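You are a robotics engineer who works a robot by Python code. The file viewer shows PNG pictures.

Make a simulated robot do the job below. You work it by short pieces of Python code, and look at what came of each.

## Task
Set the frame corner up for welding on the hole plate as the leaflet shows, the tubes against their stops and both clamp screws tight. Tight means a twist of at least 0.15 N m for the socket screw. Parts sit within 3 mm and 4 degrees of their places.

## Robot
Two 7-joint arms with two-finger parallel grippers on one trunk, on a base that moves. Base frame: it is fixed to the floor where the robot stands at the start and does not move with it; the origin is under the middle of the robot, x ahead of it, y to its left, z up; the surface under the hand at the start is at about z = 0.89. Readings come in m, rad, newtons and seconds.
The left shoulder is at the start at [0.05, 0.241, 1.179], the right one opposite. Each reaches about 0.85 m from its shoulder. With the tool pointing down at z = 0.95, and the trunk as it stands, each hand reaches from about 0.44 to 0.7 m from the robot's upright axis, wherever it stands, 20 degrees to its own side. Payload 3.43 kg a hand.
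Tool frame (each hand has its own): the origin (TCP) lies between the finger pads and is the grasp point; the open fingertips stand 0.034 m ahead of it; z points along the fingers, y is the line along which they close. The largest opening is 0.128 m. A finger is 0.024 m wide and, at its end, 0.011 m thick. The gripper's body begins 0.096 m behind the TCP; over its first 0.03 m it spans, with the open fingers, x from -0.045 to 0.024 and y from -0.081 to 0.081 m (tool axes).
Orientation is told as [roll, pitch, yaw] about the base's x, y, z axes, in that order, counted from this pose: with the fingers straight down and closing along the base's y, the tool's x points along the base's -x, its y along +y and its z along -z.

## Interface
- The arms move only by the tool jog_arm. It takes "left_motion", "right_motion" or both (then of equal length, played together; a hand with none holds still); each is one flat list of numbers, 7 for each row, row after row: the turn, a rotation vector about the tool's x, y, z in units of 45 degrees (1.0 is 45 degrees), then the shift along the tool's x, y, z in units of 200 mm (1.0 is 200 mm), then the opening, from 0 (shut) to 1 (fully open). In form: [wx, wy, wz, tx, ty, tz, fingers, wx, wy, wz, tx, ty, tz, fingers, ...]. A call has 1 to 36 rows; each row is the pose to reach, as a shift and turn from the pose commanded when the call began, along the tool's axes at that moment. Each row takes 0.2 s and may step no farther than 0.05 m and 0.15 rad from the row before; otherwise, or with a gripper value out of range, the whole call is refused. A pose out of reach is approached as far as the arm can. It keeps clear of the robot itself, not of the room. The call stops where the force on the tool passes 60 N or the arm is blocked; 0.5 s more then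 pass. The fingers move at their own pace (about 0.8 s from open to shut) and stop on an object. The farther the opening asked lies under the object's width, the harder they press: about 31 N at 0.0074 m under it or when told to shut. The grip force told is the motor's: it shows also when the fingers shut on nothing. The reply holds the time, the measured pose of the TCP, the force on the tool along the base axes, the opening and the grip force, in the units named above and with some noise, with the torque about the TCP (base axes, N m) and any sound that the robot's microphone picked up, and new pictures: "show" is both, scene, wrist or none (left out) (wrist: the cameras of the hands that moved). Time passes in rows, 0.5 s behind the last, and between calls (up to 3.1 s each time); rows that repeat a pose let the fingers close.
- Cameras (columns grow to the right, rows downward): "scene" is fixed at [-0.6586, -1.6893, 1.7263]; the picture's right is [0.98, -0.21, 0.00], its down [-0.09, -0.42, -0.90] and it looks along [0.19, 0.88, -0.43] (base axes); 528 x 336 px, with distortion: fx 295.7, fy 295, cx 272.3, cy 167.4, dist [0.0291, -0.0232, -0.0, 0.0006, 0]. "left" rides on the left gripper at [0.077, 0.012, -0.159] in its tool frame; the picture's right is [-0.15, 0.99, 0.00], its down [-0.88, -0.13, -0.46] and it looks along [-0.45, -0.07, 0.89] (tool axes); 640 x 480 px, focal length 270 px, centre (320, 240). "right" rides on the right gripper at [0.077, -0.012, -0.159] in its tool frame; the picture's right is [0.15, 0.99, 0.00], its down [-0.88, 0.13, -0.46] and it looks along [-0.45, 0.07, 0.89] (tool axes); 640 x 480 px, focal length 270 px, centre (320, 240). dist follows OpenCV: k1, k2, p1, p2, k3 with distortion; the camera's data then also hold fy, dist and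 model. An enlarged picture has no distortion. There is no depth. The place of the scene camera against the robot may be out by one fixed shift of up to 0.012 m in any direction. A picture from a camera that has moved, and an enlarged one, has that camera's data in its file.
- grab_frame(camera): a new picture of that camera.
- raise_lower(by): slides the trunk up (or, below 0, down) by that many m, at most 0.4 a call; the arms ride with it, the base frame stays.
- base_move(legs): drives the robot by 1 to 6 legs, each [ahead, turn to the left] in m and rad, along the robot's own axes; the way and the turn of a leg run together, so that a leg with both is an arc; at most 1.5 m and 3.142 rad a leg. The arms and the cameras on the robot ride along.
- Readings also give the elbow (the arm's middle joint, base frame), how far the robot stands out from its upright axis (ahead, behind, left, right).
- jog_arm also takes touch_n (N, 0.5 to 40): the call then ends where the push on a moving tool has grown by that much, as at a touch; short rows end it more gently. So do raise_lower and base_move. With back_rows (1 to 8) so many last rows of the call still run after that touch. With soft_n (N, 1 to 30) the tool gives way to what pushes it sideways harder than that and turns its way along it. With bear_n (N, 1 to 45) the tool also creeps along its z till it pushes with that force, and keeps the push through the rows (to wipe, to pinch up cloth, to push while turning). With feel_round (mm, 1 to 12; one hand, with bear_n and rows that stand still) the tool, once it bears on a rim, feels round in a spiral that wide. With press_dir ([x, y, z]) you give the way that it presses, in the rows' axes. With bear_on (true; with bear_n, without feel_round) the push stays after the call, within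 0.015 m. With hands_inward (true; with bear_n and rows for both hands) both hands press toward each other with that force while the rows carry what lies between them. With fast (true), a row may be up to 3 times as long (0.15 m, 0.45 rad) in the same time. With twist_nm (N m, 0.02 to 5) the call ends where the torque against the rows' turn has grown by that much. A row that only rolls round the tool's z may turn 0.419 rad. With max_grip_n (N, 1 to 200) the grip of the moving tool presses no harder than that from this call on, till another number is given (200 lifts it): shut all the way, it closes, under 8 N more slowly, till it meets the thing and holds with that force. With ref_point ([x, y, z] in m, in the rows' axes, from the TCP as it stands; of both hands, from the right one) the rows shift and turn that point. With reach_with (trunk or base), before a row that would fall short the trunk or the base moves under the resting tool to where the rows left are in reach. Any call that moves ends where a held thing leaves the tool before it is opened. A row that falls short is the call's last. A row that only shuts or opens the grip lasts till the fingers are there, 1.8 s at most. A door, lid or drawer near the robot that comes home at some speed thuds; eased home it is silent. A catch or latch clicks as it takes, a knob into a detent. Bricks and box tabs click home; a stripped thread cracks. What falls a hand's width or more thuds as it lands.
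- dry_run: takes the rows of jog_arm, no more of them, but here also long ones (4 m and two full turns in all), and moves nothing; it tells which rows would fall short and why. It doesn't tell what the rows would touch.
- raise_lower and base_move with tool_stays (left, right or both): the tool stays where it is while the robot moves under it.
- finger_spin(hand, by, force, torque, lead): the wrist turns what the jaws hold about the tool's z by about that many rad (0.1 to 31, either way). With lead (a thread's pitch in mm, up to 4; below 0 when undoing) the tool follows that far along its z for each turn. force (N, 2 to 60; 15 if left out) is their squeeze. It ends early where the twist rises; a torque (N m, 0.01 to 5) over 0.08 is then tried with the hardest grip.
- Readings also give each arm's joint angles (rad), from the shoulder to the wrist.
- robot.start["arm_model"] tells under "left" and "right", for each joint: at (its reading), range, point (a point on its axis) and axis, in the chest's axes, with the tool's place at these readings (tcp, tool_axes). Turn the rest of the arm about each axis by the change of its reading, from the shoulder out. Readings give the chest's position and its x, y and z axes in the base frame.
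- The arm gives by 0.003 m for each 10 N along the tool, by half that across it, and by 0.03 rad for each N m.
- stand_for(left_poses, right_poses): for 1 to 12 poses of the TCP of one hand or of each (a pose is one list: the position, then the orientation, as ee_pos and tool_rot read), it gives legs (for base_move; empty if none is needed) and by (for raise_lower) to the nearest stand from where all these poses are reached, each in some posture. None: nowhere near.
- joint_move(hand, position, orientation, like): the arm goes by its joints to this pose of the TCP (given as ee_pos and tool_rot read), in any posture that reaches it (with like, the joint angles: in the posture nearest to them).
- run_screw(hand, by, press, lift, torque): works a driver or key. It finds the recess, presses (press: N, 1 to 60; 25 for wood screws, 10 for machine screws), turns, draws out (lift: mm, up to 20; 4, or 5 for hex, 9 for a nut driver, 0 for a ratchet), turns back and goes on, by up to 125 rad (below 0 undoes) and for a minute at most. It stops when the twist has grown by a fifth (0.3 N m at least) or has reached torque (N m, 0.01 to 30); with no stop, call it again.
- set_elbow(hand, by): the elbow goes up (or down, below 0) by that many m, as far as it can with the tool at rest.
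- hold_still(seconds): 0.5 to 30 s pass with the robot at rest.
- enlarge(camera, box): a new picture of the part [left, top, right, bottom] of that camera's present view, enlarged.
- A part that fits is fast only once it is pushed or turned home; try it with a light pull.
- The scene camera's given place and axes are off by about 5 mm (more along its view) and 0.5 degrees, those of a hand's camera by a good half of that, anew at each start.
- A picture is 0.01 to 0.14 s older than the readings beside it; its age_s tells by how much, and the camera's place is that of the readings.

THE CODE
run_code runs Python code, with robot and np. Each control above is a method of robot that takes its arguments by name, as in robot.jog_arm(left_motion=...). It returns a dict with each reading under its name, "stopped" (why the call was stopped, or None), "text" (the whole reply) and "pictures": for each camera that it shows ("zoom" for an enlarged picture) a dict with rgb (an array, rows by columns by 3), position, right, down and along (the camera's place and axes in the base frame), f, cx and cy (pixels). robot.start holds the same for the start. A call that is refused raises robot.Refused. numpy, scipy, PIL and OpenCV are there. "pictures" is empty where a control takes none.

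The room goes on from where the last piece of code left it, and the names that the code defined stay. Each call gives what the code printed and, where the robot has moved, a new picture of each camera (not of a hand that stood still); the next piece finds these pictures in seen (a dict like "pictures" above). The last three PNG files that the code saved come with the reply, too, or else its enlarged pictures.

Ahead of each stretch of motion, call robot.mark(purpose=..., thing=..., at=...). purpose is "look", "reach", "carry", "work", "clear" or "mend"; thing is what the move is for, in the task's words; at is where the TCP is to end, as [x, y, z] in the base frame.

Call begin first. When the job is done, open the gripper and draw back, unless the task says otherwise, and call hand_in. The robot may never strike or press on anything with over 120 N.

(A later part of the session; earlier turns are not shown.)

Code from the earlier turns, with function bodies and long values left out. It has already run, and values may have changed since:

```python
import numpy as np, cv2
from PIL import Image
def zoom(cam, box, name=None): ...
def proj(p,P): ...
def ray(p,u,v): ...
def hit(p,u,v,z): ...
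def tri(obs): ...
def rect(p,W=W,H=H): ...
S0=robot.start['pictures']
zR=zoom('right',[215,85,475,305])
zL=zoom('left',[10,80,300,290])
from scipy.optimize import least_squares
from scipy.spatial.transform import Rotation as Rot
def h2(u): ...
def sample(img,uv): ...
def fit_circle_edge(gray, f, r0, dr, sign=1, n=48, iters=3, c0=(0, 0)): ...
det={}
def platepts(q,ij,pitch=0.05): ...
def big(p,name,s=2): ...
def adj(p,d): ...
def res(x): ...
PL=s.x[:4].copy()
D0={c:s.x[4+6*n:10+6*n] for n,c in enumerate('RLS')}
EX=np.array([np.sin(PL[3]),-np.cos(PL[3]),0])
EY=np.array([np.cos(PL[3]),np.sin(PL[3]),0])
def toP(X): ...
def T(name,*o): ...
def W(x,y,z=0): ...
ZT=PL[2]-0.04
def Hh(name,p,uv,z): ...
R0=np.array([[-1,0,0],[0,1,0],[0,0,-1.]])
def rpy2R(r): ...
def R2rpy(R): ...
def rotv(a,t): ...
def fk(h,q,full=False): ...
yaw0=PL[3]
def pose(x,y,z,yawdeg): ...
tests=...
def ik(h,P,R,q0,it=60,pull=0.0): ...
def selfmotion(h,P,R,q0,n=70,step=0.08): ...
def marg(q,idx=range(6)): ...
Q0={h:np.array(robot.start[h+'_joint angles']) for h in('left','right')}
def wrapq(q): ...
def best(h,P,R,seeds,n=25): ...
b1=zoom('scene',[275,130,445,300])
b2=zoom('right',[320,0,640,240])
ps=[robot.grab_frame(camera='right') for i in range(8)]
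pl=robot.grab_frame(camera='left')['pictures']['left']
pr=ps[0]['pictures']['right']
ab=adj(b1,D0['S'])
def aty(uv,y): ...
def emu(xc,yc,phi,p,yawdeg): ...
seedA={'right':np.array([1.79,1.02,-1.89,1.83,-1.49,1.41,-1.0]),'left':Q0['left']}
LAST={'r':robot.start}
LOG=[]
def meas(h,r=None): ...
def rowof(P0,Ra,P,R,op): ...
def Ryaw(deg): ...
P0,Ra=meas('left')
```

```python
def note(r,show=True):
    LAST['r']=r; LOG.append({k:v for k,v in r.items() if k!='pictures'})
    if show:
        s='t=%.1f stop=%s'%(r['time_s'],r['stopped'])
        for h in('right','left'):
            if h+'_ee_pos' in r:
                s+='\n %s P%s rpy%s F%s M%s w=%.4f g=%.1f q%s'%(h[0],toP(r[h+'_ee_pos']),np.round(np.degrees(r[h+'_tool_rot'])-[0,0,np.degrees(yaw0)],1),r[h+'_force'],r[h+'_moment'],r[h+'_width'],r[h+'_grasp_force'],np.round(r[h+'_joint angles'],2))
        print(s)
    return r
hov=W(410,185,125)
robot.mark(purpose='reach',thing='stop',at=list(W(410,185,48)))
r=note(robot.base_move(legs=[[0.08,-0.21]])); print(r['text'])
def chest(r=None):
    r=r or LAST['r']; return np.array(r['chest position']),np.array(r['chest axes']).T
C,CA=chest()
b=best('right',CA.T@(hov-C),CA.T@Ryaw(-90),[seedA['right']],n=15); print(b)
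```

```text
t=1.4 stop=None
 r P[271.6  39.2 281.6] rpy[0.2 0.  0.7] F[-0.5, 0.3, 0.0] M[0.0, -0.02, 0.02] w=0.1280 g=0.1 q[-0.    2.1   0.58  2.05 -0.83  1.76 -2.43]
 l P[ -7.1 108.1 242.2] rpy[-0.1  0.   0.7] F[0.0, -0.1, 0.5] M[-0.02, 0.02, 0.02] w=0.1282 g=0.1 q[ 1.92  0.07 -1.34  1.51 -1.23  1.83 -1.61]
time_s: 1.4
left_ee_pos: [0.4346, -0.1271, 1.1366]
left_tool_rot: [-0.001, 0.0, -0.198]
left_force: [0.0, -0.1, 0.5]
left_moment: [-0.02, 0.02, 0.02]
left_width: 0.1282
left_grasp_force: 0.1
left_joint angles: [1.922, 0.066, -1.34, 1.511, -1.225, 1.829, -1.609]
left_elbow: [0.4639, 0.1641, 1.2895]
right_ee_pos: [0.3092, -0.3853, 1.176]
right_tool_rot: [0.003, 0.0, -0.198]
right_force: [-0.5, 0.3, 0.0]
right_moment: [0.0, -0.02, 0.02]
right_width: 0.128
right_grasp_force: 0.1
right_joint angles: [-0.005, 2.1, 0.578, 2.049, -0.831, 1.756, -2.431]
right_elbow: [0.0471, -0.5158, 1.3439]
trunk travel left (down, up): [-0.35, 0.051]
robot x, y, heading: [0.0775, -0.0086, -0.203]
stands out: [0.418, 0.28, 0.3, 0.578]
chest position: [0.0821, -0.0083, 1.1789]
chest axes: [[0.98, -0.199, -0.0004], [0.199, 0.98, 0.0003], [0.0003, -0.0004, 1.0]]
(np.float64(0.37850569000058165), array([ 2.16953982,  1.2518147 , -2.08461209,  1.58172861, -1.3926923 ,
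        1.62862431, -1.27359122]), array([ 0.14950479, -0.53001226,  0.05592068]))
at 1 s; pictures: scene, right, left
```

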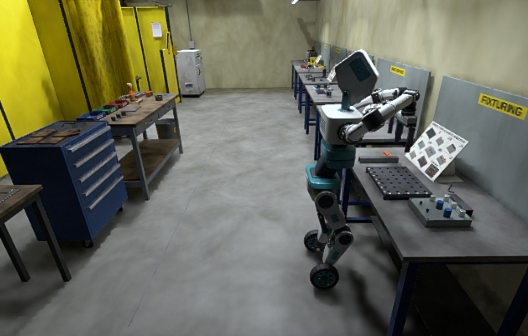

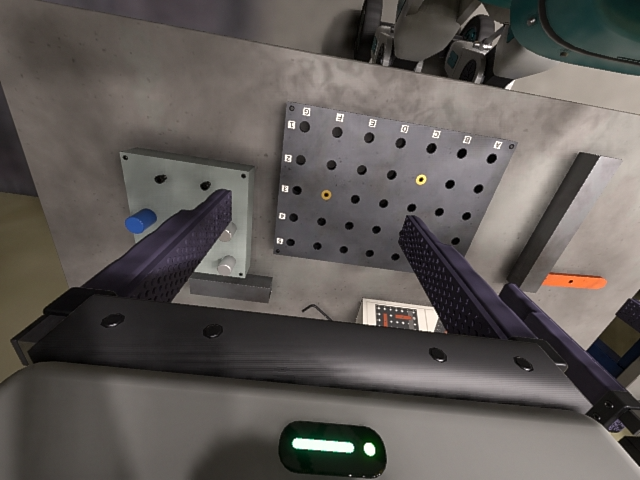

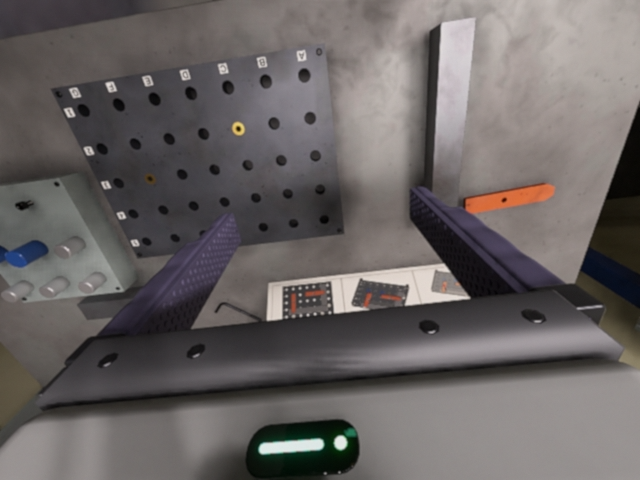

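```python
CAL={'right':np.zeros(6),'left':np.zeros(6)}
def Rc(p): return np.stack([p['right'],p['down'],p['along']],1)
def orth(R):
    u,s,vt=np.linalg.svd(R); return u@vt
def cor(p,h,d=None):
    d=CAL[h] if d is None else d
    R=orth(Rc(p)); q=dict(p); q['position']=p['position']+R@d[:3]; R2=R@Rot.from_rotvec(d[3:]).as_matrix()
    q['right'],q['down'],q['along']=R2.T; return q
for h,c,p in(('right','R',zR),('left','L',zL)):
    R=orth(Rc(p)); CAL[h]=np.r_[R.T@D0[c][:3],R.T@D0[c][3:]]
def strip(p): return {k:v for k,v in p.items() if k!='rgb'}
VIEWS=[('right',strip(zR),{k:v[0] for k,v in det['R'].items()}),('left',strip(zL),{k:v[0] for k,v in det['L'].items()})]
def detect(p,h,skip=()):
    pc=cor(p,h); g=p['rgb'].astype(float).mean(2); out={}
    Hh_,Ww=g.shape
    def f0(x,y): return lambda q:proj(pc,PL[:3]+np.outer(q[:,0]+x,EX)/1000+np.outer(q[:,1]+y,EY)/1000)
    for i in range(7):
        for j in range(5):
            if (i,j) in((2,1),(5,2)) or (i,j) in skip: continue
            X=W(i*50,j*50)
            if (X-pc['position'])@pc['along']<0.05: continue
            f=f0(i*50,j*50); b=f(np.array([[12,0],[-12,0],[0,12],[0,-12.]]))
            if b.min()<0 or b[:,0].max()>Ww-1 or b[:,1].max()>Hh_-1: continue
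            cc,r,e=fit_circle_edge(g,f,8,3.5)
            if e<0.22 and abs(r-7.95)<0.35 and np.linalg.norm(cc)<4: out[(i,j)]=f(cc[None])[0]
    return out
def platebox(h,p):
    uv=proj(cor(p,h),[W(-15,-15),W(315,-15),W(315,215),W(-15,215)])
    lo=np.clip(uv.min(0),0,[640,480]);hi=np.clip(uv.max(0),0,[640,480]); return [int(lo[0]),int(lo[1]),int(hi[0]),int(hi[1])]
def addview(h,skip=()):
    p=robot.grab_frame(camera=h)['pictures'][h]; box=platebox(h,p)
    if box[2]-box[0]<40 or box[3]-box[1]<40: print('no plate'); return
    if box[2]-box[0]<560 and box[3]-box[1]<420: p=zoom(h,box)
    d=detect(p,h,skip); print(h,'holes',len(d))
    if len(d)>=4: VIEWS.append((h,strip(p),d))
    return p
def calib(verbose=True):
    global EX,EY,yaw0
    n=len(VIEWS)
    def res(x):
        out=[]
        for k,(h,p,d) in enumerate(VIEWS):
            dd=(x[4:10] if h=='right' else x[10:16])+x[16+6*k:22+6*k]
            ij=np.array(list(d.keys())); uv=np.array(list(d.values()))
            out.append(((proj(cor(p,h,dd),platepts(x[:4],ij))-uv)/0.25).ravel())
            out.append(x[16+6*k:19+6*k]/0.0002); out.append(x[19+6*k:22+6*k]/0.0005)
        for o in(4,10): out.append(x[o:o+3]/0.002); out.append(x[o+3:o+6]/0.004)
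        return np.concatenate(out)
    s=least_squares(res,np.r_[PL,CAL['right'],CAL['left'],np.zeros(6*n)],loss='soft_l1',f_scale=2,x_scale=0.001)
    PL[:]=s.x[:4]; CAL['right']=s.x[4:10]; CAL['left']=s.x[10:16]
    EX=np.array([np.sin(PL[3]),-np.cos(PL[3]),0]); EY=np.array([np.cos(PL[3]),np.sin(PL[3]),0]); yaw0=PL[3]
    sd=np.sqrt(np.diag(np.linalg.inv(s.jac.T@s.jac)))
    if verbose:
        print('PL',PL.round(4),'sd',(sd[:4]*1000).round(2)); print('R',(CAL['right']*1000).round(2),(sd[4:10]*1000).round(2)); print('L',(CAL['left']*1000).round(2),(sd[10:16]*1000).round(2))
        print('rms',np.std(s.fun).round(2),'per view',(s.x[16:].reshape(-1,6)*1000).round(2)[-3:])
addview('right');addview('left');calib()
big(zoom('left',[260,265,360,335]),'a.png')
big(zoom('left',[400,150,600,320]),'b.png')
```

```text
right holes 29
left holes 31
PL [ 0.3288 -0.1083  0.8948 -0.2113] sd [1.2  1.33 1.65 2.59]
R [ 4.31  0.65 -1.21 -3.7  -1.98  0.41] [1.27 1.21 1.56 0.89 1.37 2.35]
L [ 2.17  1.66  2.77  1.85 -1.57 -1.64] [1.26 1.38 1.62 0.69 1.34 2.32]
rms 0.43 per view [[ 0.11 -0.04 -0.3   0.2  -0.64  0.16]
 [ 0.01 -0.02  0.25 -0.   -0.32  1.15]
 [-0.09  0.06  0.35 -0.17  0.6  -0.19]]
at 1 s; pictures: a.png, b.png
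```

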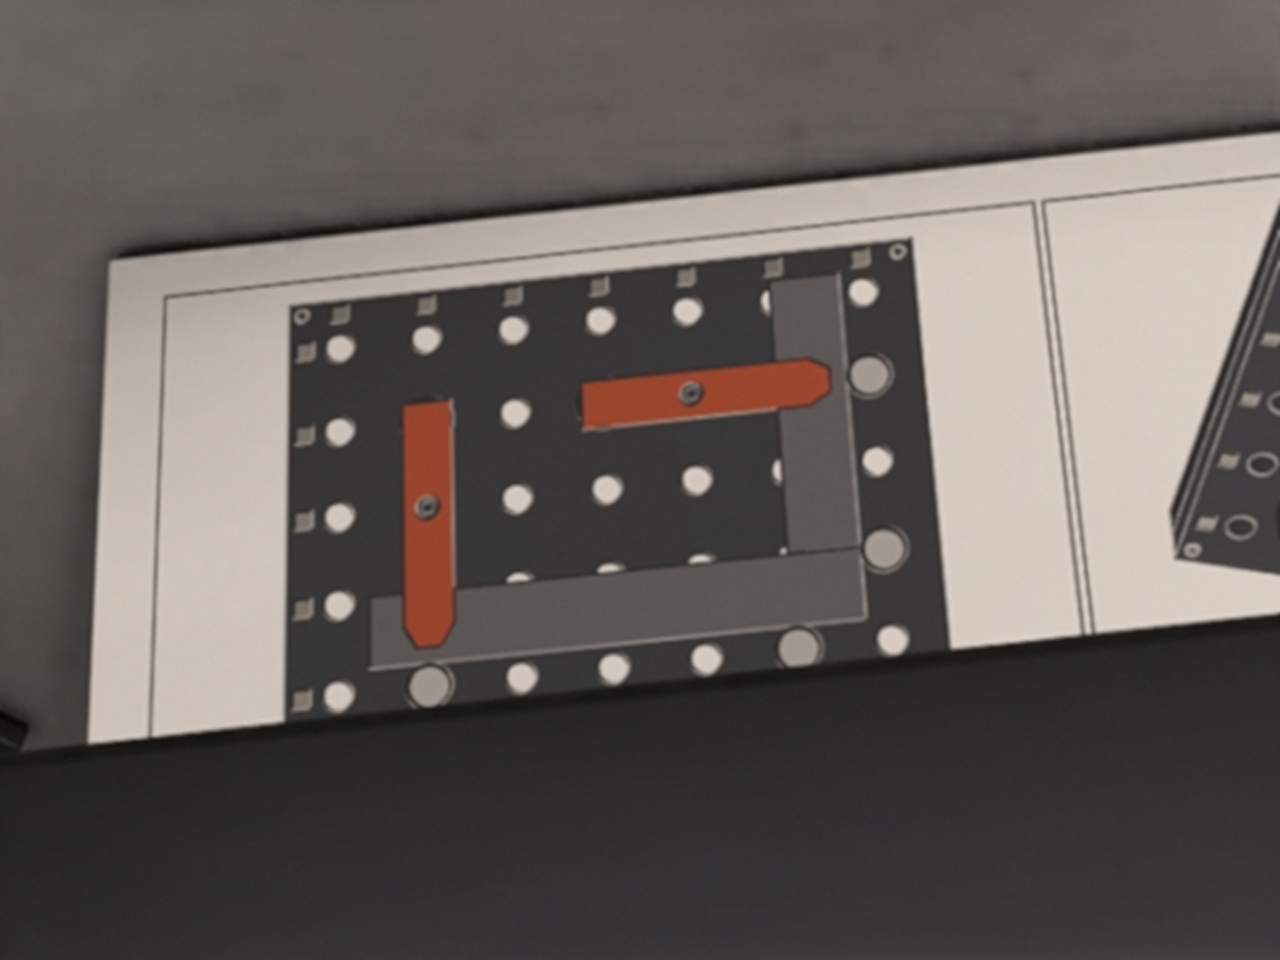

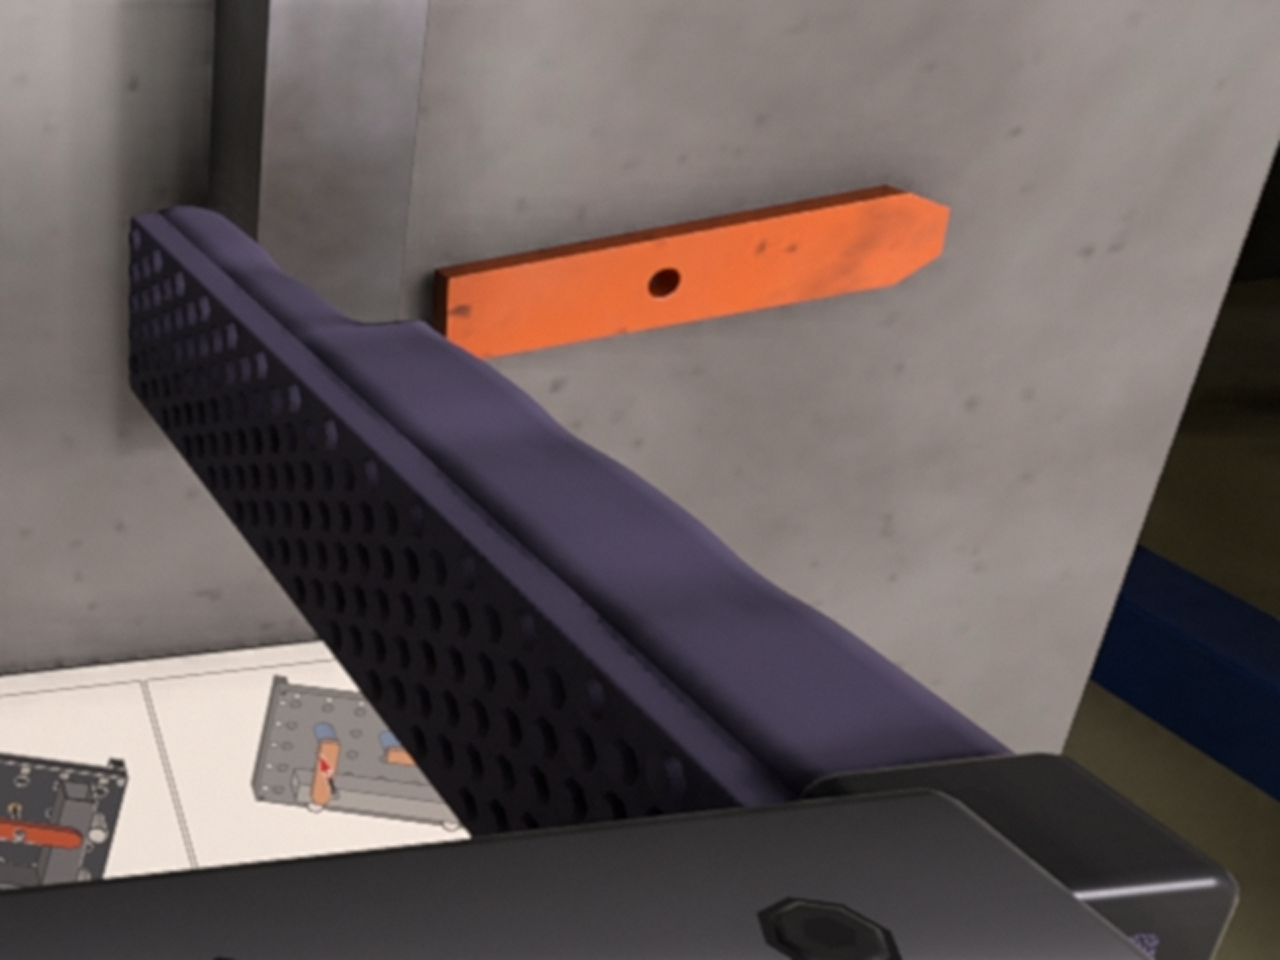

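```python
Hl=cv2.getPerspectiveTransform(np.float32([(340,349),(863,292),(339,696),(892,640)]),np.float32([(300,0),(0,0),(300,200),(0,200)]))
print(cv2.perspectiveTransform(np.float64([[(370,669),(372,598),(866,619),(860,548),(771,281),(840,274),(582,384),(584,428),(830,382),(690,393),(403,405),(451,402),(429,647),(427,506)]]),Hl)[0].round(1))
like=np.array([1.9,1.25,-1.85,1.58,-1.45,1.6,-1.25])
C,CA=chest(); hov=W(410,185,125)
like,e=ik('right',CA.T@(hov-C),CA.T@Ryaw(-90),like); print(like.round(2),e)
q0=np.array(LAST['r']['right_joint angles'])
for t in np.linspace(0,1,7):
    p,R,pts,ax=fk('right',q0+(like-q0)*t,True); print(toP(C+CA@p),np.degrees(R2rpy(CA@R)).round(0),pts[3].round(2))
r=note(robot.joint_move(hand='right',position=list(hov),orientation=list(R2rpy(Ryaw(-90))),like=list(like))); print(r['text'])
```

```text
[[283.  186.9]
 [281.8 147.6]
 [ 12.9 187.2]
 [ 13.1 147.9]
 [ 51.5 -12.7]
 [ 12.1 -12.4]
 [161.6  36.8]
 [161.4  62.9]
 [ 22.5  51.4]
 [101.   49. ]
 [263.8  37.9]
 [236.3  39.1]
 [250.4 178.1]
 [250.7  98.6]]
[ 1.97  1.27 -1.82  1.59 -1.45  1.7  -1.25] 9.758445762163491e-06
[274.4  40.  281.8] [ -0.   0. -11.] [ 0.07 -0.5   0.17]
[340.2  52.4 268.6] [  8.  -1. -36.] [ 0.03 -0.53  0.12]
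[383.2  65.8 232.9] [ 14.   4. -56.] [ 0.02 -0.54  0.07]
[398.3  89.2 187.3] [ 14.  11. -70.] [ 0.04 -0.55  0.03]
[394.4 121.2 147.4] [ 10.  15. -81.] [ 0.08 -0.55  0.  ]
[391.2 155.1 123.9] [  3.  11. -91.] [ 0.12 -0.54  0.01]
[410. 185. 125.] [   0.   -0. -102.] [ 0.15 -0.53  0.04]
t=6.0 stop=None
 r P[409.9 186.6 125.5] rpy[ -0.1   0.  -89.9] F[-0.7, -0.1, -0.1] M[-0.04, -0.01, -0.02] w=0.1280 g=0.1 q[ 1.95  1.27 -1.82  1.58 -1.46  1.69 -1.26]
 l P[ -3.9 107.5 242. ] rpy[-0.1  0.   0.8] F[-0.5, -0.2, -1.1] M[-0.04, -0.05, -0.02] w=0.1282 g=0.0 q[ 1.92  0.07 -1.34  1.52 -1.23  1.83 -1.61]
time_s: 6.0
left_ee_pos: [0.4347, -0.127, 1.1368]
left_tool_rot: [-0.001, 0.0, -0.198]
left_force: [-0.5, -0.2, -1.1]
left_moment: [-0.04, -0.05, -0.02]
left_width: 0.1282
left_grasp_force: 0.0
left_joint angles: [1.916, 0.066, -1.34, 1.515, -1.229, 1.829, -1.607]
left_elbow: [0.4612, 0.1626, 1.2904]
right_ee_pos: [0.4252, -0.5482, 1.0203]
right_tool_rot: [-0.001, 0.0, -1.781]
right_force: [-0.7, -0.1, -0.1]
right_moment: [-0.04, -0.01, -0.02]
right_width: 0.128
right_grasp_force: 0.1
right_joint angles: [1.953, 1.271, -1.815, 1.583, -1.457, 1.693, -1.257]
right_elbow: [0.1269, -0.557, 1.2155]
trunk travel left (down, up): [-0.35, 0.051]
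robot x, y, heading: [0.078, -0.0086, -0.203]
stands out: [0.525, 0.28, 0.3, 0.59]
chest position: [0.0817, -0.0077, 1.1805]
chest axes: [[0.9799, -0.1993, -0.0001], [0.1993, 0.9799, 0.0001], [0.0, -0.0001, 1.0]]
at 6 s; pictures: scene, right
```

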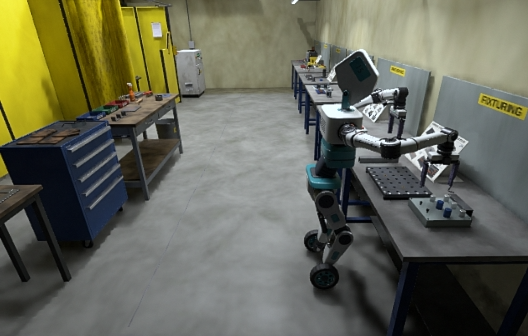

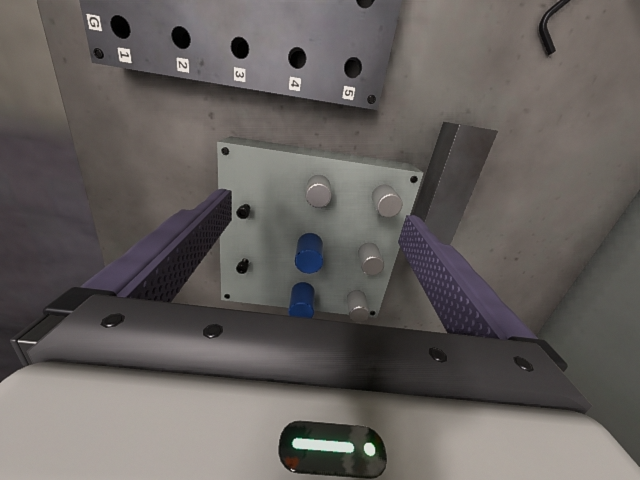

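```python
addview('right');calib()
v1=zoom('right',[205,125,445,325]); big(v1,'a.png')
fullA=robot.grab_frame(camera='right')['pictures']['right']
def fit_disc(p,h,x,y,z,r0,dr=3,sign=0,ch=None):
    pc=cor(p,h); g=p['rgb'].astype(float).mean(2) if ch is None else ch
    f=lambda q:proj(pc,W(x,y,z)+np.outer(q[:,0],EX)/1000+np.outer(q[:,1],EY)/1000)
    c,r,e=fit_circle_edge(g,f,r0,dr,sign=sign); return np.round([x+c[0],y+c[1],r,e],2)
def overlay(p,h,name,circles=(),lines=(),s=2,pts=()):
    pc=cor(p,h) if h else p; im=cv2.resize(p['rgb'],None,fx=s,fy=s,interpolation=cv2.INTER_CUBIC).copy()
    th=np.linspace(0,2*np.pi,60)
    def dr(X,col):
        uv=(proj(pc,X)+0.5)*s-0.5; cv2.polylines(im,[np.int32(uv*16)],False,col,1,cv2.LINE_AA,4)
    for x,y,z,r in circles: dr([W(x+r*np.cos(t),y+r*np.sin(t),z) for t in th],(255,0,0))
    for L in lines: dr([W(*q) for q in L],(0,255,0))
    Image.fromarray(im).save(name)
overlay(v1,'right','a.png',circles=[(x,y,z,12) for x,y in((410,185),(410,255),(480,255),(550,255)) for z in(5,37)]+[(x,185,z,15) for x in(480,550) for z in(5,45)]+[(x,110,23,6.5) for x in(445,515)],lines=[[(380,80,5),(580,80,5),(580,280,5),(380,280,5),(380,80,5)]])
```

```text
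right holes 0
PL [ 0.3288 -0.1083  0.8948 -0.2113] sd [1.2  1.33 1.65 2.59]
R [ 4.31  0.65 -1.21 -3.7  -1.98  0.41] [1.27 1.21 1.56 0.89 1.37 2.35]
L [ 2.17  1.66  2.77  1.85 -1.57 -1.64] [1.26 1.38 1.62 0.69 1.34 2.32]
rms 0.43 per view [[ 0.11 -0.04 -0.3   0.2  -0.64  0.16]
 [ 0.01 -0.02  0.25 -0.   -0.32  1.15]
 [-0.09  0.06  0.35 -0.17  0.6  -0.19]]
at 6 s; pictures: a.png
```

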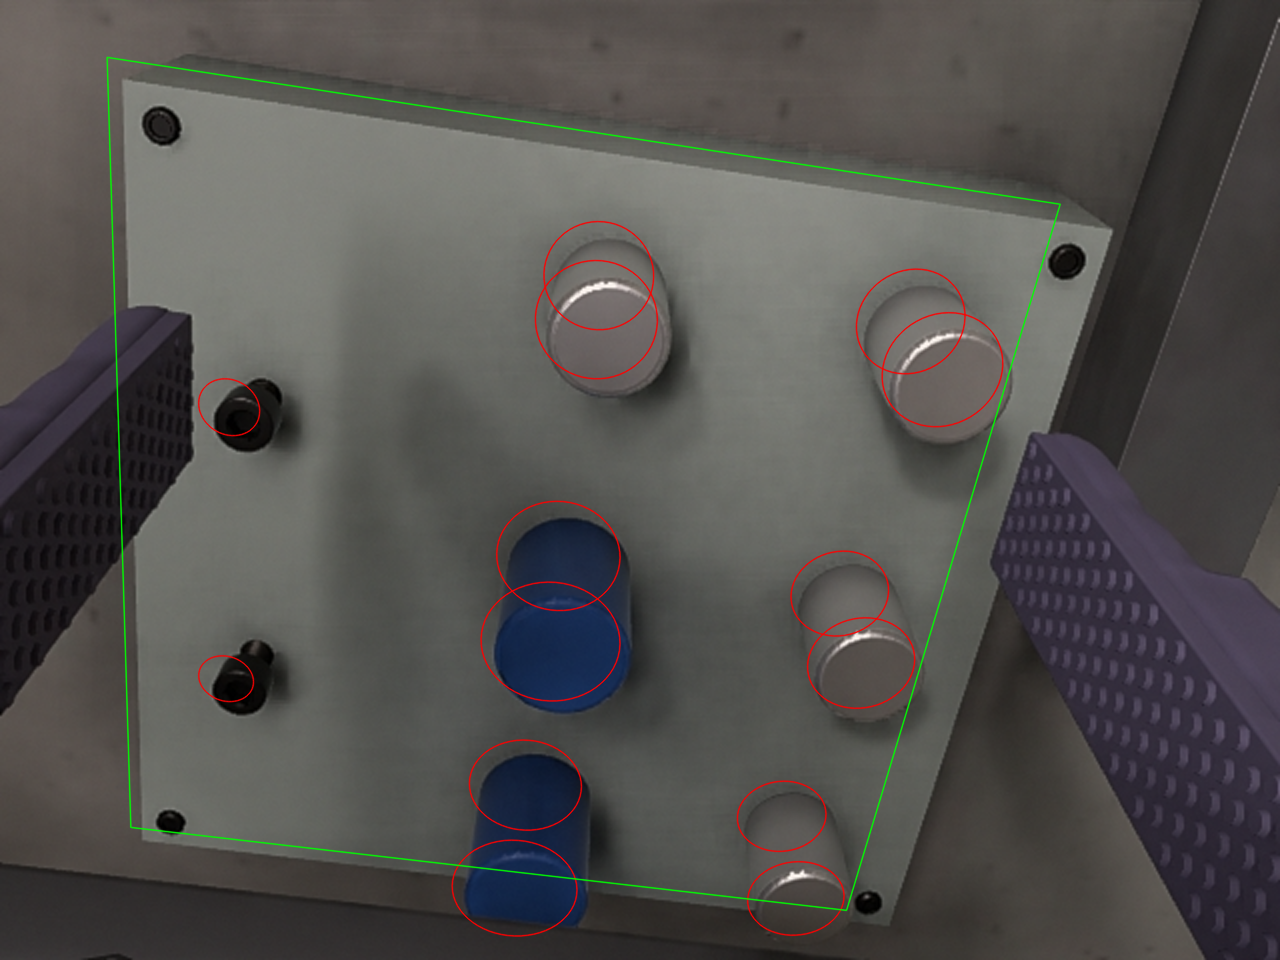

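```python
def detect(p,h,skip=(),search=6):
    pc=cor(p,h); g=p['rgb'].astype(float).mean(2); out={}
    Hh_,Ww=g.shape
    th=np.linspace(0,2*np.pi,24,endpoint=False); D=np.stack([np.cos(th),np.sin(th)],1)
    def f0(x,y): return lambda q:proj(pc,PL[:3]+np.outer(q[:,0]+x,EX)/1000+np.outer(q[:,1]+y,EY)/1000)
    gs=np.stack(np.meshgrid(np.arange(-search,search+.1,1),np.arange(-search,search+.1,1)),-1).reshape(-1,2)
    for i in range(7):
        for j in range(5):
            if (i,j) in((2,1),(5,2)) or (i,j) in skip: continue
            X=W(i*50,j*50)
            if (X-pc['position'])@pc['along']<0.05: continue
            f=f0(i*50,j*50); b=f(np.array([[11,0],[-11,0],[0,11],[0,-11.]]))
            if b.min()<0 or b[:,0].max()>Ww-1 or b[:,1].max()>Hh_-1: continue
            sc=(sample(g,f((gs[:,None]+9*D).reshape(-1,2)))-sample(g,f((gs[:,None]+7*D).reshape(-1,2)))).reshape(len(gs),-1)
            c0=gs[np.sort(sc,1)[:,:16].mean(1).argmax()]
            cc,r,e=fit_circle_edge(g,f,8,2,c0=c0)
            if e<0.22 and abs(r-7.95)<0.35 and np.linalg.norm(cc)<search+1: out[(i,j)]=f(cc[None])[0]
    return out
addview('right');calib()
overlay(v1,'right','a.png',circles=[(x,y,z,12) for x,y in((410,185),(410,255),(480,255),(550,255)) for z in(5,37)]+[(x,185,z,15) for x in(480,550) for z in(5,45)]+[(x,110,23,6.5) for x in(445,515)],lines=[[(380,80,5),(580,80,5),(580,290,5),(380,290,5),(380,80,5)]])
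```

```text
right holes 5
PL [ 0.3288 -0.1112  0.8946 -0.2136] sd [0.94 0.27 1.73 2.37]
R [ 1.79  0.14 -1.55 -3.33 -3.51  2.65] [0.35 0.89 1.56 0.82 1.27 2.15]
L [-0.62  2.31  3.28  1.81 -2.7   0.41] [0.35 1.22 1.64 0.71 1.24 2.13]
rms 0.46 per view [[-0.02  0.06  0.41 -0.28 -0.29  0.91]
 [-0.11  0.17  0.44 -0.39  0.59 -0.22]
 [-0.03 -0.01 -0.08  0.11 -0.24  0.16]]
at 6 s; pictures: a.png
```

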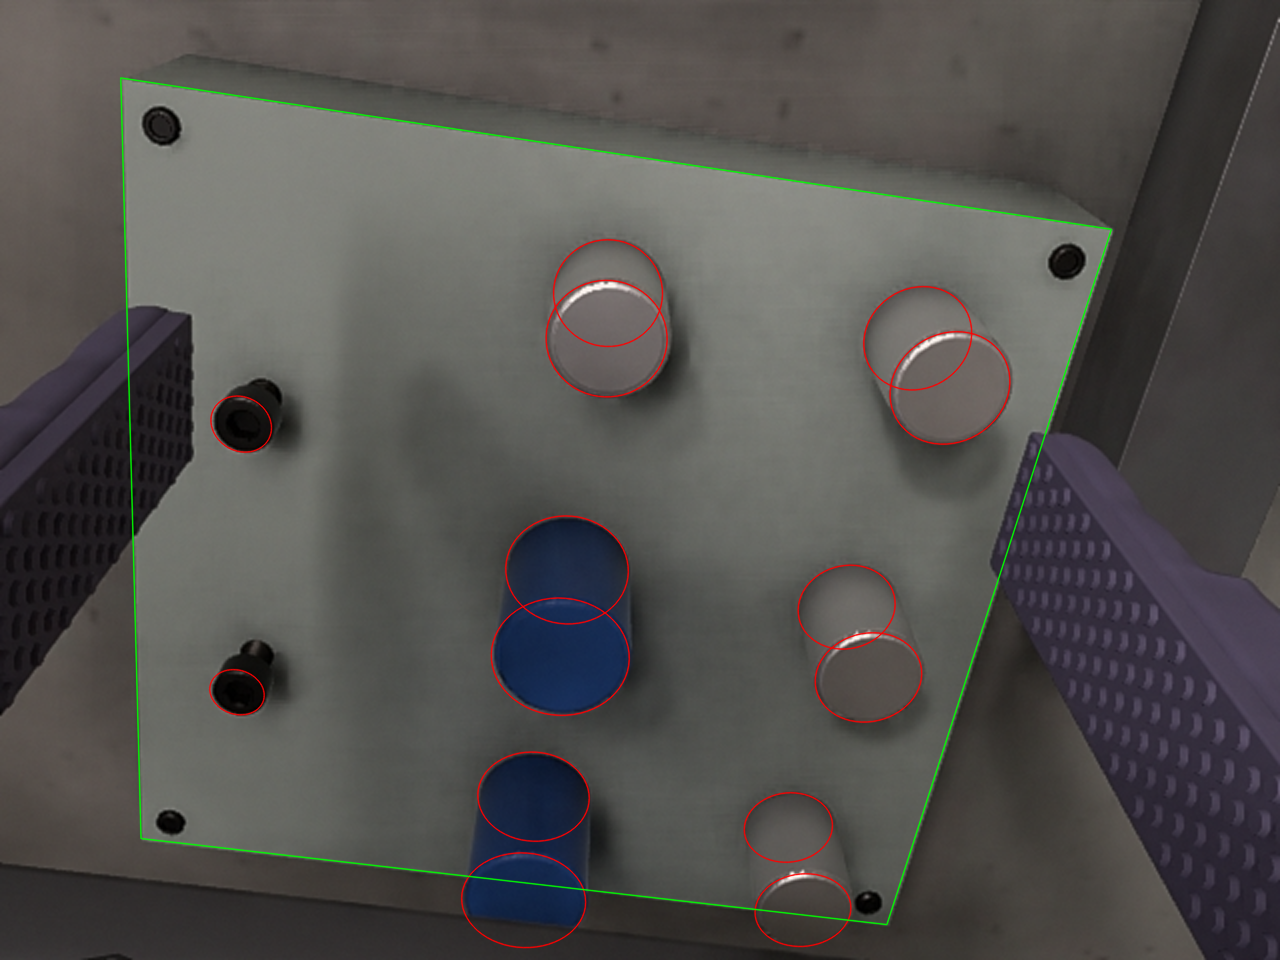

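```python
PAIRS={'right':[],'left':[]}
def addpair(h,p,r):
    P,R=meas(h,r); PAIRS[h].append((R.T@(p['position']-P),R.T@orth(Rc(p))))
for h in('right','left'): addpair(h,S0[h],robot.start); addpair(h,robot.grab_frame(camera=h)['pictures'][h],LAST['r'])
addpair('right',VIEWS[2][1],LOG[0]);addpair('left',VIEWS[3][1],LOG[0])
def mount(h):
    return np.mean([a for a,b in PAIRS[h]],0),orth(np.mean([b for a,b in PAIRS[h]],0))
for h in PAIRS: print(h,(np.array([a for a,b in PAIRS[h]])*1000).round(1),mount(h)[1].round(4))
def toolpose(h,p):
    t,Rm=mount(h); R=orth(Rc(p))@Rm.T; return p['position']-R@t,R
def intool(h,p,uv,axis,val):
    P,R=toolpose(h,p); pc=cor(p,h); o=R.T@(pc['position']-P); d=R.T@ray(pc,*uv); return o+d*(val-o[axis])/d[axis]
for uv in((191,315),(192,458),(1033,433),(991,565)):
    print((intool('right',v1,h2(uv),2,0.034)*1000).round(1),(intool('right',v1,h2(uv),1,0.064*np.sign(uv[0]-600))*1000).round(1))
big(zoom('right',[205,175,265,235]),'a.png',1.5);big(zoom('right',[380,200,440,260]),'b.png',1.5)
```

```text
right [[  76.9  -10.9 -157.8]
 [  76.4  -12.7 -157.8]
 [  77.   -10.1 -159.6]] [[ 0.146  -0.8803 -0.4514]
 [ 0.9893  0.1299  0.0666]
 [-0.     -0.4563  0.8898]]
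left [[  75.6   11.1 -160.8]
 [  77.3   12.7 -161.8]
 [  77.3   12.6 -161.9]] [[-1.479e-01 -8.808e-01 -4.497e-01]
 [ 9.890e-01 -1.318e-01 -6.710e-02]
 [-2.000e-04 -4.547e-01  8.907e-01]]
[  9.7 -66.2  34. ] [ 12.4 -64.   26.3]
[-14.4 -66.2  34. ] [-10.8 -64.   26.3]
[ 9.3 67.4 34. ] [12.3 64.  25.4]
[-14.9  67.3  34. ] [-11.   64.   25.7]
at 6 s; pictures: a.png, b.png
```

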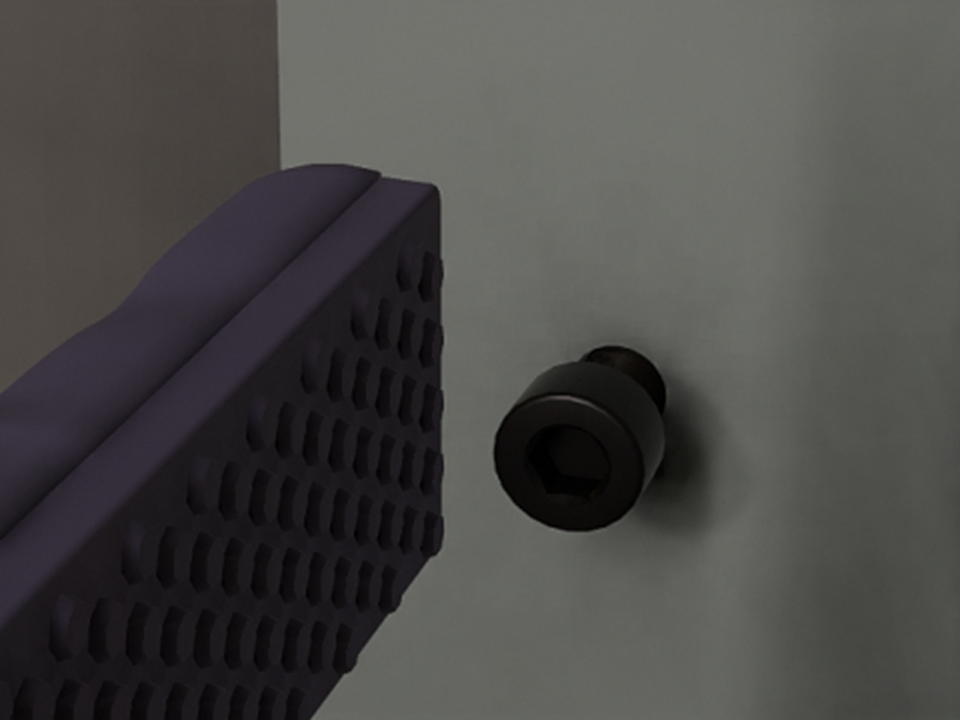

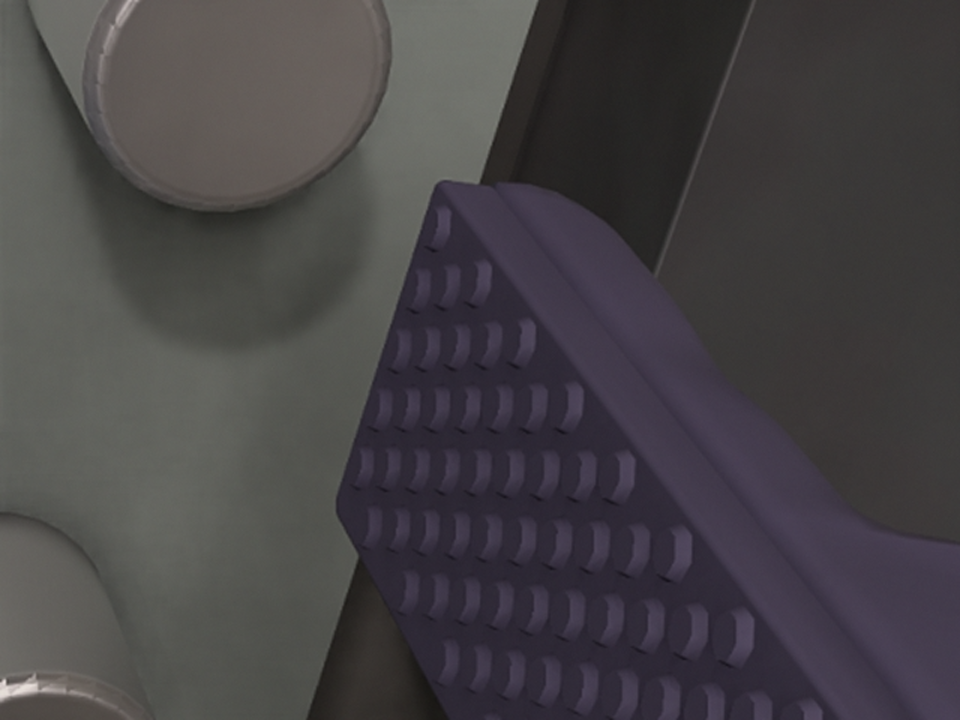

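```python
from scipy.spatial.transform import Slerp
CAMP={}
def sync(h):
    p=robot.grab_frame(camera=h)['pictures'][h]; CAMP[h]=p; return p
def cur(h): return toolpose(h,sync(h))
OPEN={'right':0.128,'left':0.128}
def path(P0,Ra,op0,wps,v=0.04,w=0.13,n=None,blend=0.03,acc=2.5):
    # wps: list of (P,R,opening); corners are rounded; returns n poses with eased speed
    K=[(np.array(P0),Ra,op0)]+[(np.array(a),b,c) for a,b,c in wps]
    m=len(K)-1; rots=Slerp(np.arange(m+1),Rot.from_matrix([k[1] for k in K]))
    Ps=np.array([k[0] for k in K]); L=np.linalg.norm(np.diff(Ps,axis=0),axis=1)
    u=np.linspace(0,m,400*m+1); P=np.stack([np.interp(u,np.arange(m+1),Ps[:,i]) for i in range(3)],1)
    for k in range(1,m):
        b=min(blend,0.5*L[k-1],0.5*L[k])
        if b<1e-4: continue
        a0=k-b/L[k-1];a1=k+b/L[k]; A=Ps[k]+(Ps[k-1]-Ps[k])*b/L[k-1];B=Ps[k]+(Ps[k+1]-Ps[k])*b/L[k]
        sel=(u>=a0)&(u<=a1); t=np.interp(u[sel],[a0,k,a1],[0,.5,1])[:,None]
        P[sel]=(1-t)**2*A+2*t*(1-t)*Ps[k]+t**2*B
    Rr=rots(u); O=np.interp(u,np.arange(m+1),[k[2] for k in K])
    ds=np.maximum(np.linalg.norm(np.diff(P,axis=0),axis=1)/v,(Rr[:-1].inv()*Rr[1:]).magnitude()/w)+1e-7
    s=np.r_[0,np.cumsum(ds)]
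    need=int(np.ceil(s[-1]+min(acc,np.sqrt(s[-1])*1.6))); need=max(need,2)
    if n is None: n=need
    tt=np.linspace(0,n,50*n+1); a=min(acc*n/need,n/2); vv=np.minimum(1,np.minimum(tt,n-tt)/a); ss=np.cumsum(vv); ss=ss/ss[-1]*s[-1]
    idx=np.clip(np.searchsorted(s,ss[50::50]-1e-9),0,len(u)-1); idx[-1]=len(u)-1
    return [(P[i],Rr[int(i)].as_matrix(),O[i]) for i in idx]
def go(right=None,left=None,hold=0,v=0.04,w=0.13,blend=0.03,dry=False,n=None,**kw):
    spec={h:x for h,x in(('right',right),('left',left)) if x}
    st={h:cur(h) for h in spec}
    N=n or max(len(path(*st[h],OPEN[h],spec[h],v,w,blend=blend)) for h in spec)
    args={}
    for h in spec:
        ps=path(*st[h],OPEN[h],spec[h],v,w,n=N,blend=blend); ps+=[ps[-1]]*hold
        args[h+'_motion']=[float(x) for P,R,o in ps for x in rowof(*st[h],P,R,o)]
    if dry: return robot.dry_run(**args)['text']
    r=robot.jog_arm(**args,**kw)
    for h in spec: OPEN[h]=spec[h][-1][2]
    return after(r,spec)
def after(r,hands):
    note(r,False)
    ex=[l for l in r['text'].split('\n') if not l.startswith(('left_','right_','time_s','trunk','robot x','stands','chest'))]
    print('t=%.1f'%r['time_s'],'stopped:',r['stopped'],ex)
    for h in hands:
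        p=sync(h); addpair(h,p,r); P,R=toolpose(h,p)
        print(' ',h,'P',toP(P),'rpy',relrpy(R),'F',FP(r[h+'_force']),'M',r[h+'_moment'],'w %.1f g %.1f'%(r[h+'_width']*1000,r[h+'_grasp_force']),'q',np.round(r[h+'_joint angles'],2))
    return r
def relrpy(R): return np.degrees(Rot.from_matrix(Rot.from_euler('z',-yaw0).as_matrix()@R@R0.T).as_euler('xyz')).round(2)
def FP(f): f=np.array(f); return np.round([f@EX,f@EY,f[2]],1)
wr=[(W(410,185,80),Ryaw(-90),0.046),(W(410,185,45),Ryaw(-90),0.046)]
wl=[(W(-430,140,190),Ryaw(90),0.07)]
print(go(right=wr,left=wl,dry=True))
```

```text
every row is in reach
at 6 s; pictures: scene
```

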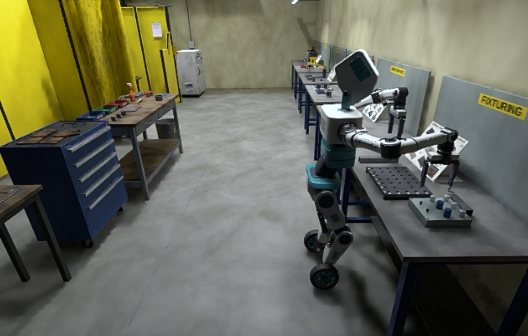

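```python
robot.mark(purpose='reach',thing='stop',at=list(W(410,185,45)))
r=go(right=wr,left=wl)
v2=zoom('right',[240,130,400,290])
TRAYC=[(x,y,z,12.5) for x,y in((410,185),(410,255),(480,255),(550,255)) for z in(5,37)]+[(x,185,z,15) for x in(480,550) for z in(5,45)]+[(x,110,23,6.5) for x in(445,515)]
overlay(v2,'right','a.png',circles=TRAYC,lines=[[(380,80,5),(580,80,5),(580,290,5),(380,290,5),(380,80,5)]])
```

```text
t=9.6 stopped: None ["left joints allow a turn about the tool's z of: [1.92, -4.014]", "right joints allow a turn about the tool's z of: [4.189, -1.745]"]
  right P [408.6 184.2  45.3] rpy [ -0.17   0.13 -90.18] F [ 0.5  0.2 -0.3] M [0.01, 0.0, -0.02] w 45.7 g 0.0 q [ 1.8   1.29 -1.86  1.61 -1.51  1.5  -1.25]
  left P [-432.   139.9  191.4] rpy [ 9.00e-02 -2.00e-02  8.99e+01] F [-0.8 -0.9 -1.2] M [-0.02, -0.03, -0.01] w 74.0 g 0.1 q [ 1.97  1.22 -1.6   1.8  -1.35  1.88 -0.98]
at 10 s; pictures: scene, right, left, a.png
```

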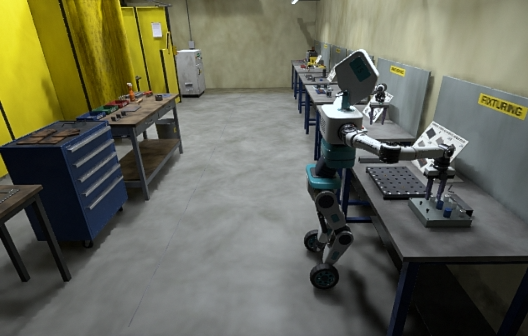

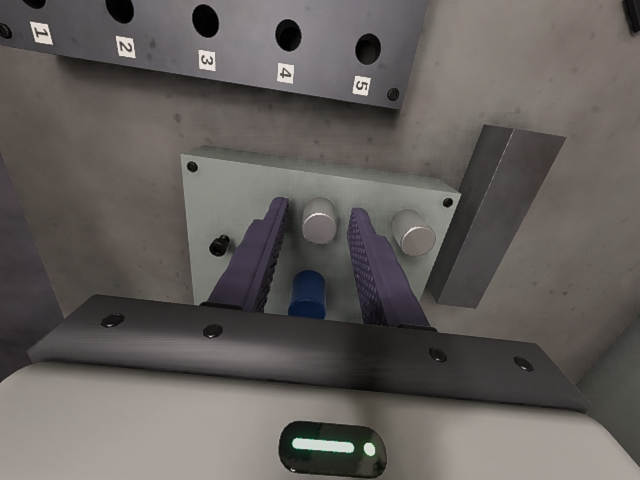

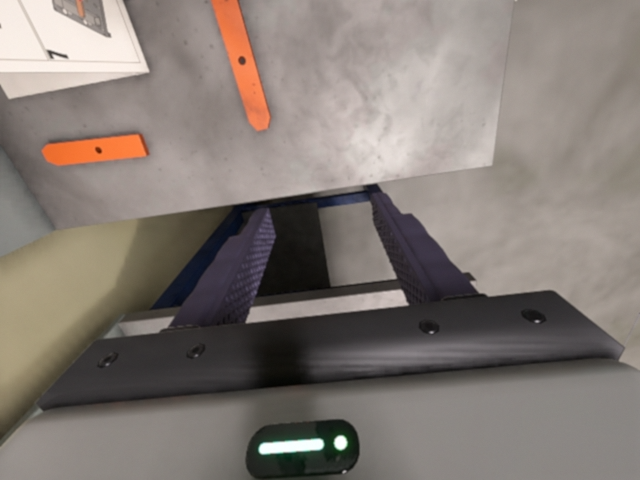

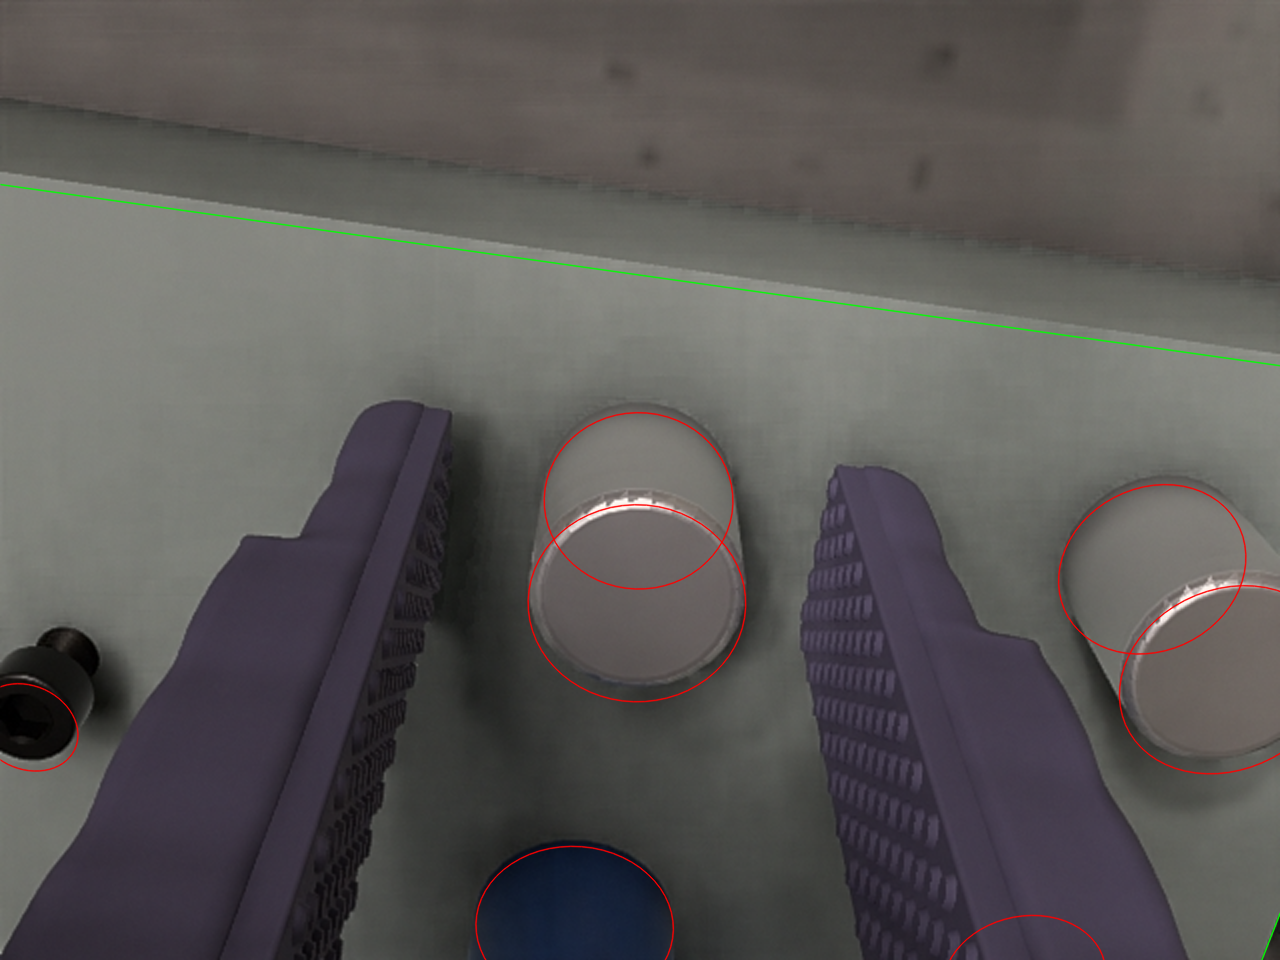

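```python
for i in range(3):
    g=robot.grab_frame(camera='right'); p=g['pictures']['right']; P,R=toolpose('right',p); print(toP(P),relrpy(R),p['age_s'],list(g.keys()))
for i in range(3):
    r=note(robot.hold_still(seconds=0.5),False); p=sync('right'); P,R=toolpose('right',p); 
    C,CA=chest(); pf,Rf=fk('right',r['right_joint angles'])
    print(r['time_s'],'cam',toP(P),relrpy(R),'ee',toP(r['right_ee_pos']),'fk',toP(C+CA@pf),relrpy(CA@Rf),C); addpair('right',p,r)
```

```text
[408.6 184.2  45.3] [ -0.17   0.13 -90.18] 0.038 ['stopped', 'text', 'taken', 'pictures']
[408.6 184.2  45.3] [ -0.17   0.13 -90.18] 0.038 ['stopped', 'text', 'taken', 'pictures']
[408.6 184.2  45.3] [ -0.17   0.13 -90.18] 0.038 ['stopped', 'text', 'taken', 'pictures']
10.1 cam [408.7 184.2  45.4] [ -0.17   0.13 -90.19] ee [409.6 185.   44.3] fk [409.  185.7  45.2] [-1.300e-01  9.000e-02 -9.012e+01] [ 0.0817 -0.0077  1.1802]
10.6 cam [408.9 184.4  45.2] [ -0.17   0.12 -90.21] ee [409.6 185.   44.3] fk [409.  185.7  45.2] [-1.300e-01  9.000e-02 -9.012e+01] [ 0.0817 -0.0077  1.1802]
11.1 cam [409.  184.5  45. ] [ -0.17   0.12 -90.21] ee [409.5 185.1  44.3] fk [409.  185.7  45.2] [-1.300e-01  9.000e-02 -9.012e+01] [ 0.0817 -0.0077  1.1802]
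at 11 s; pictures: scene, left
```

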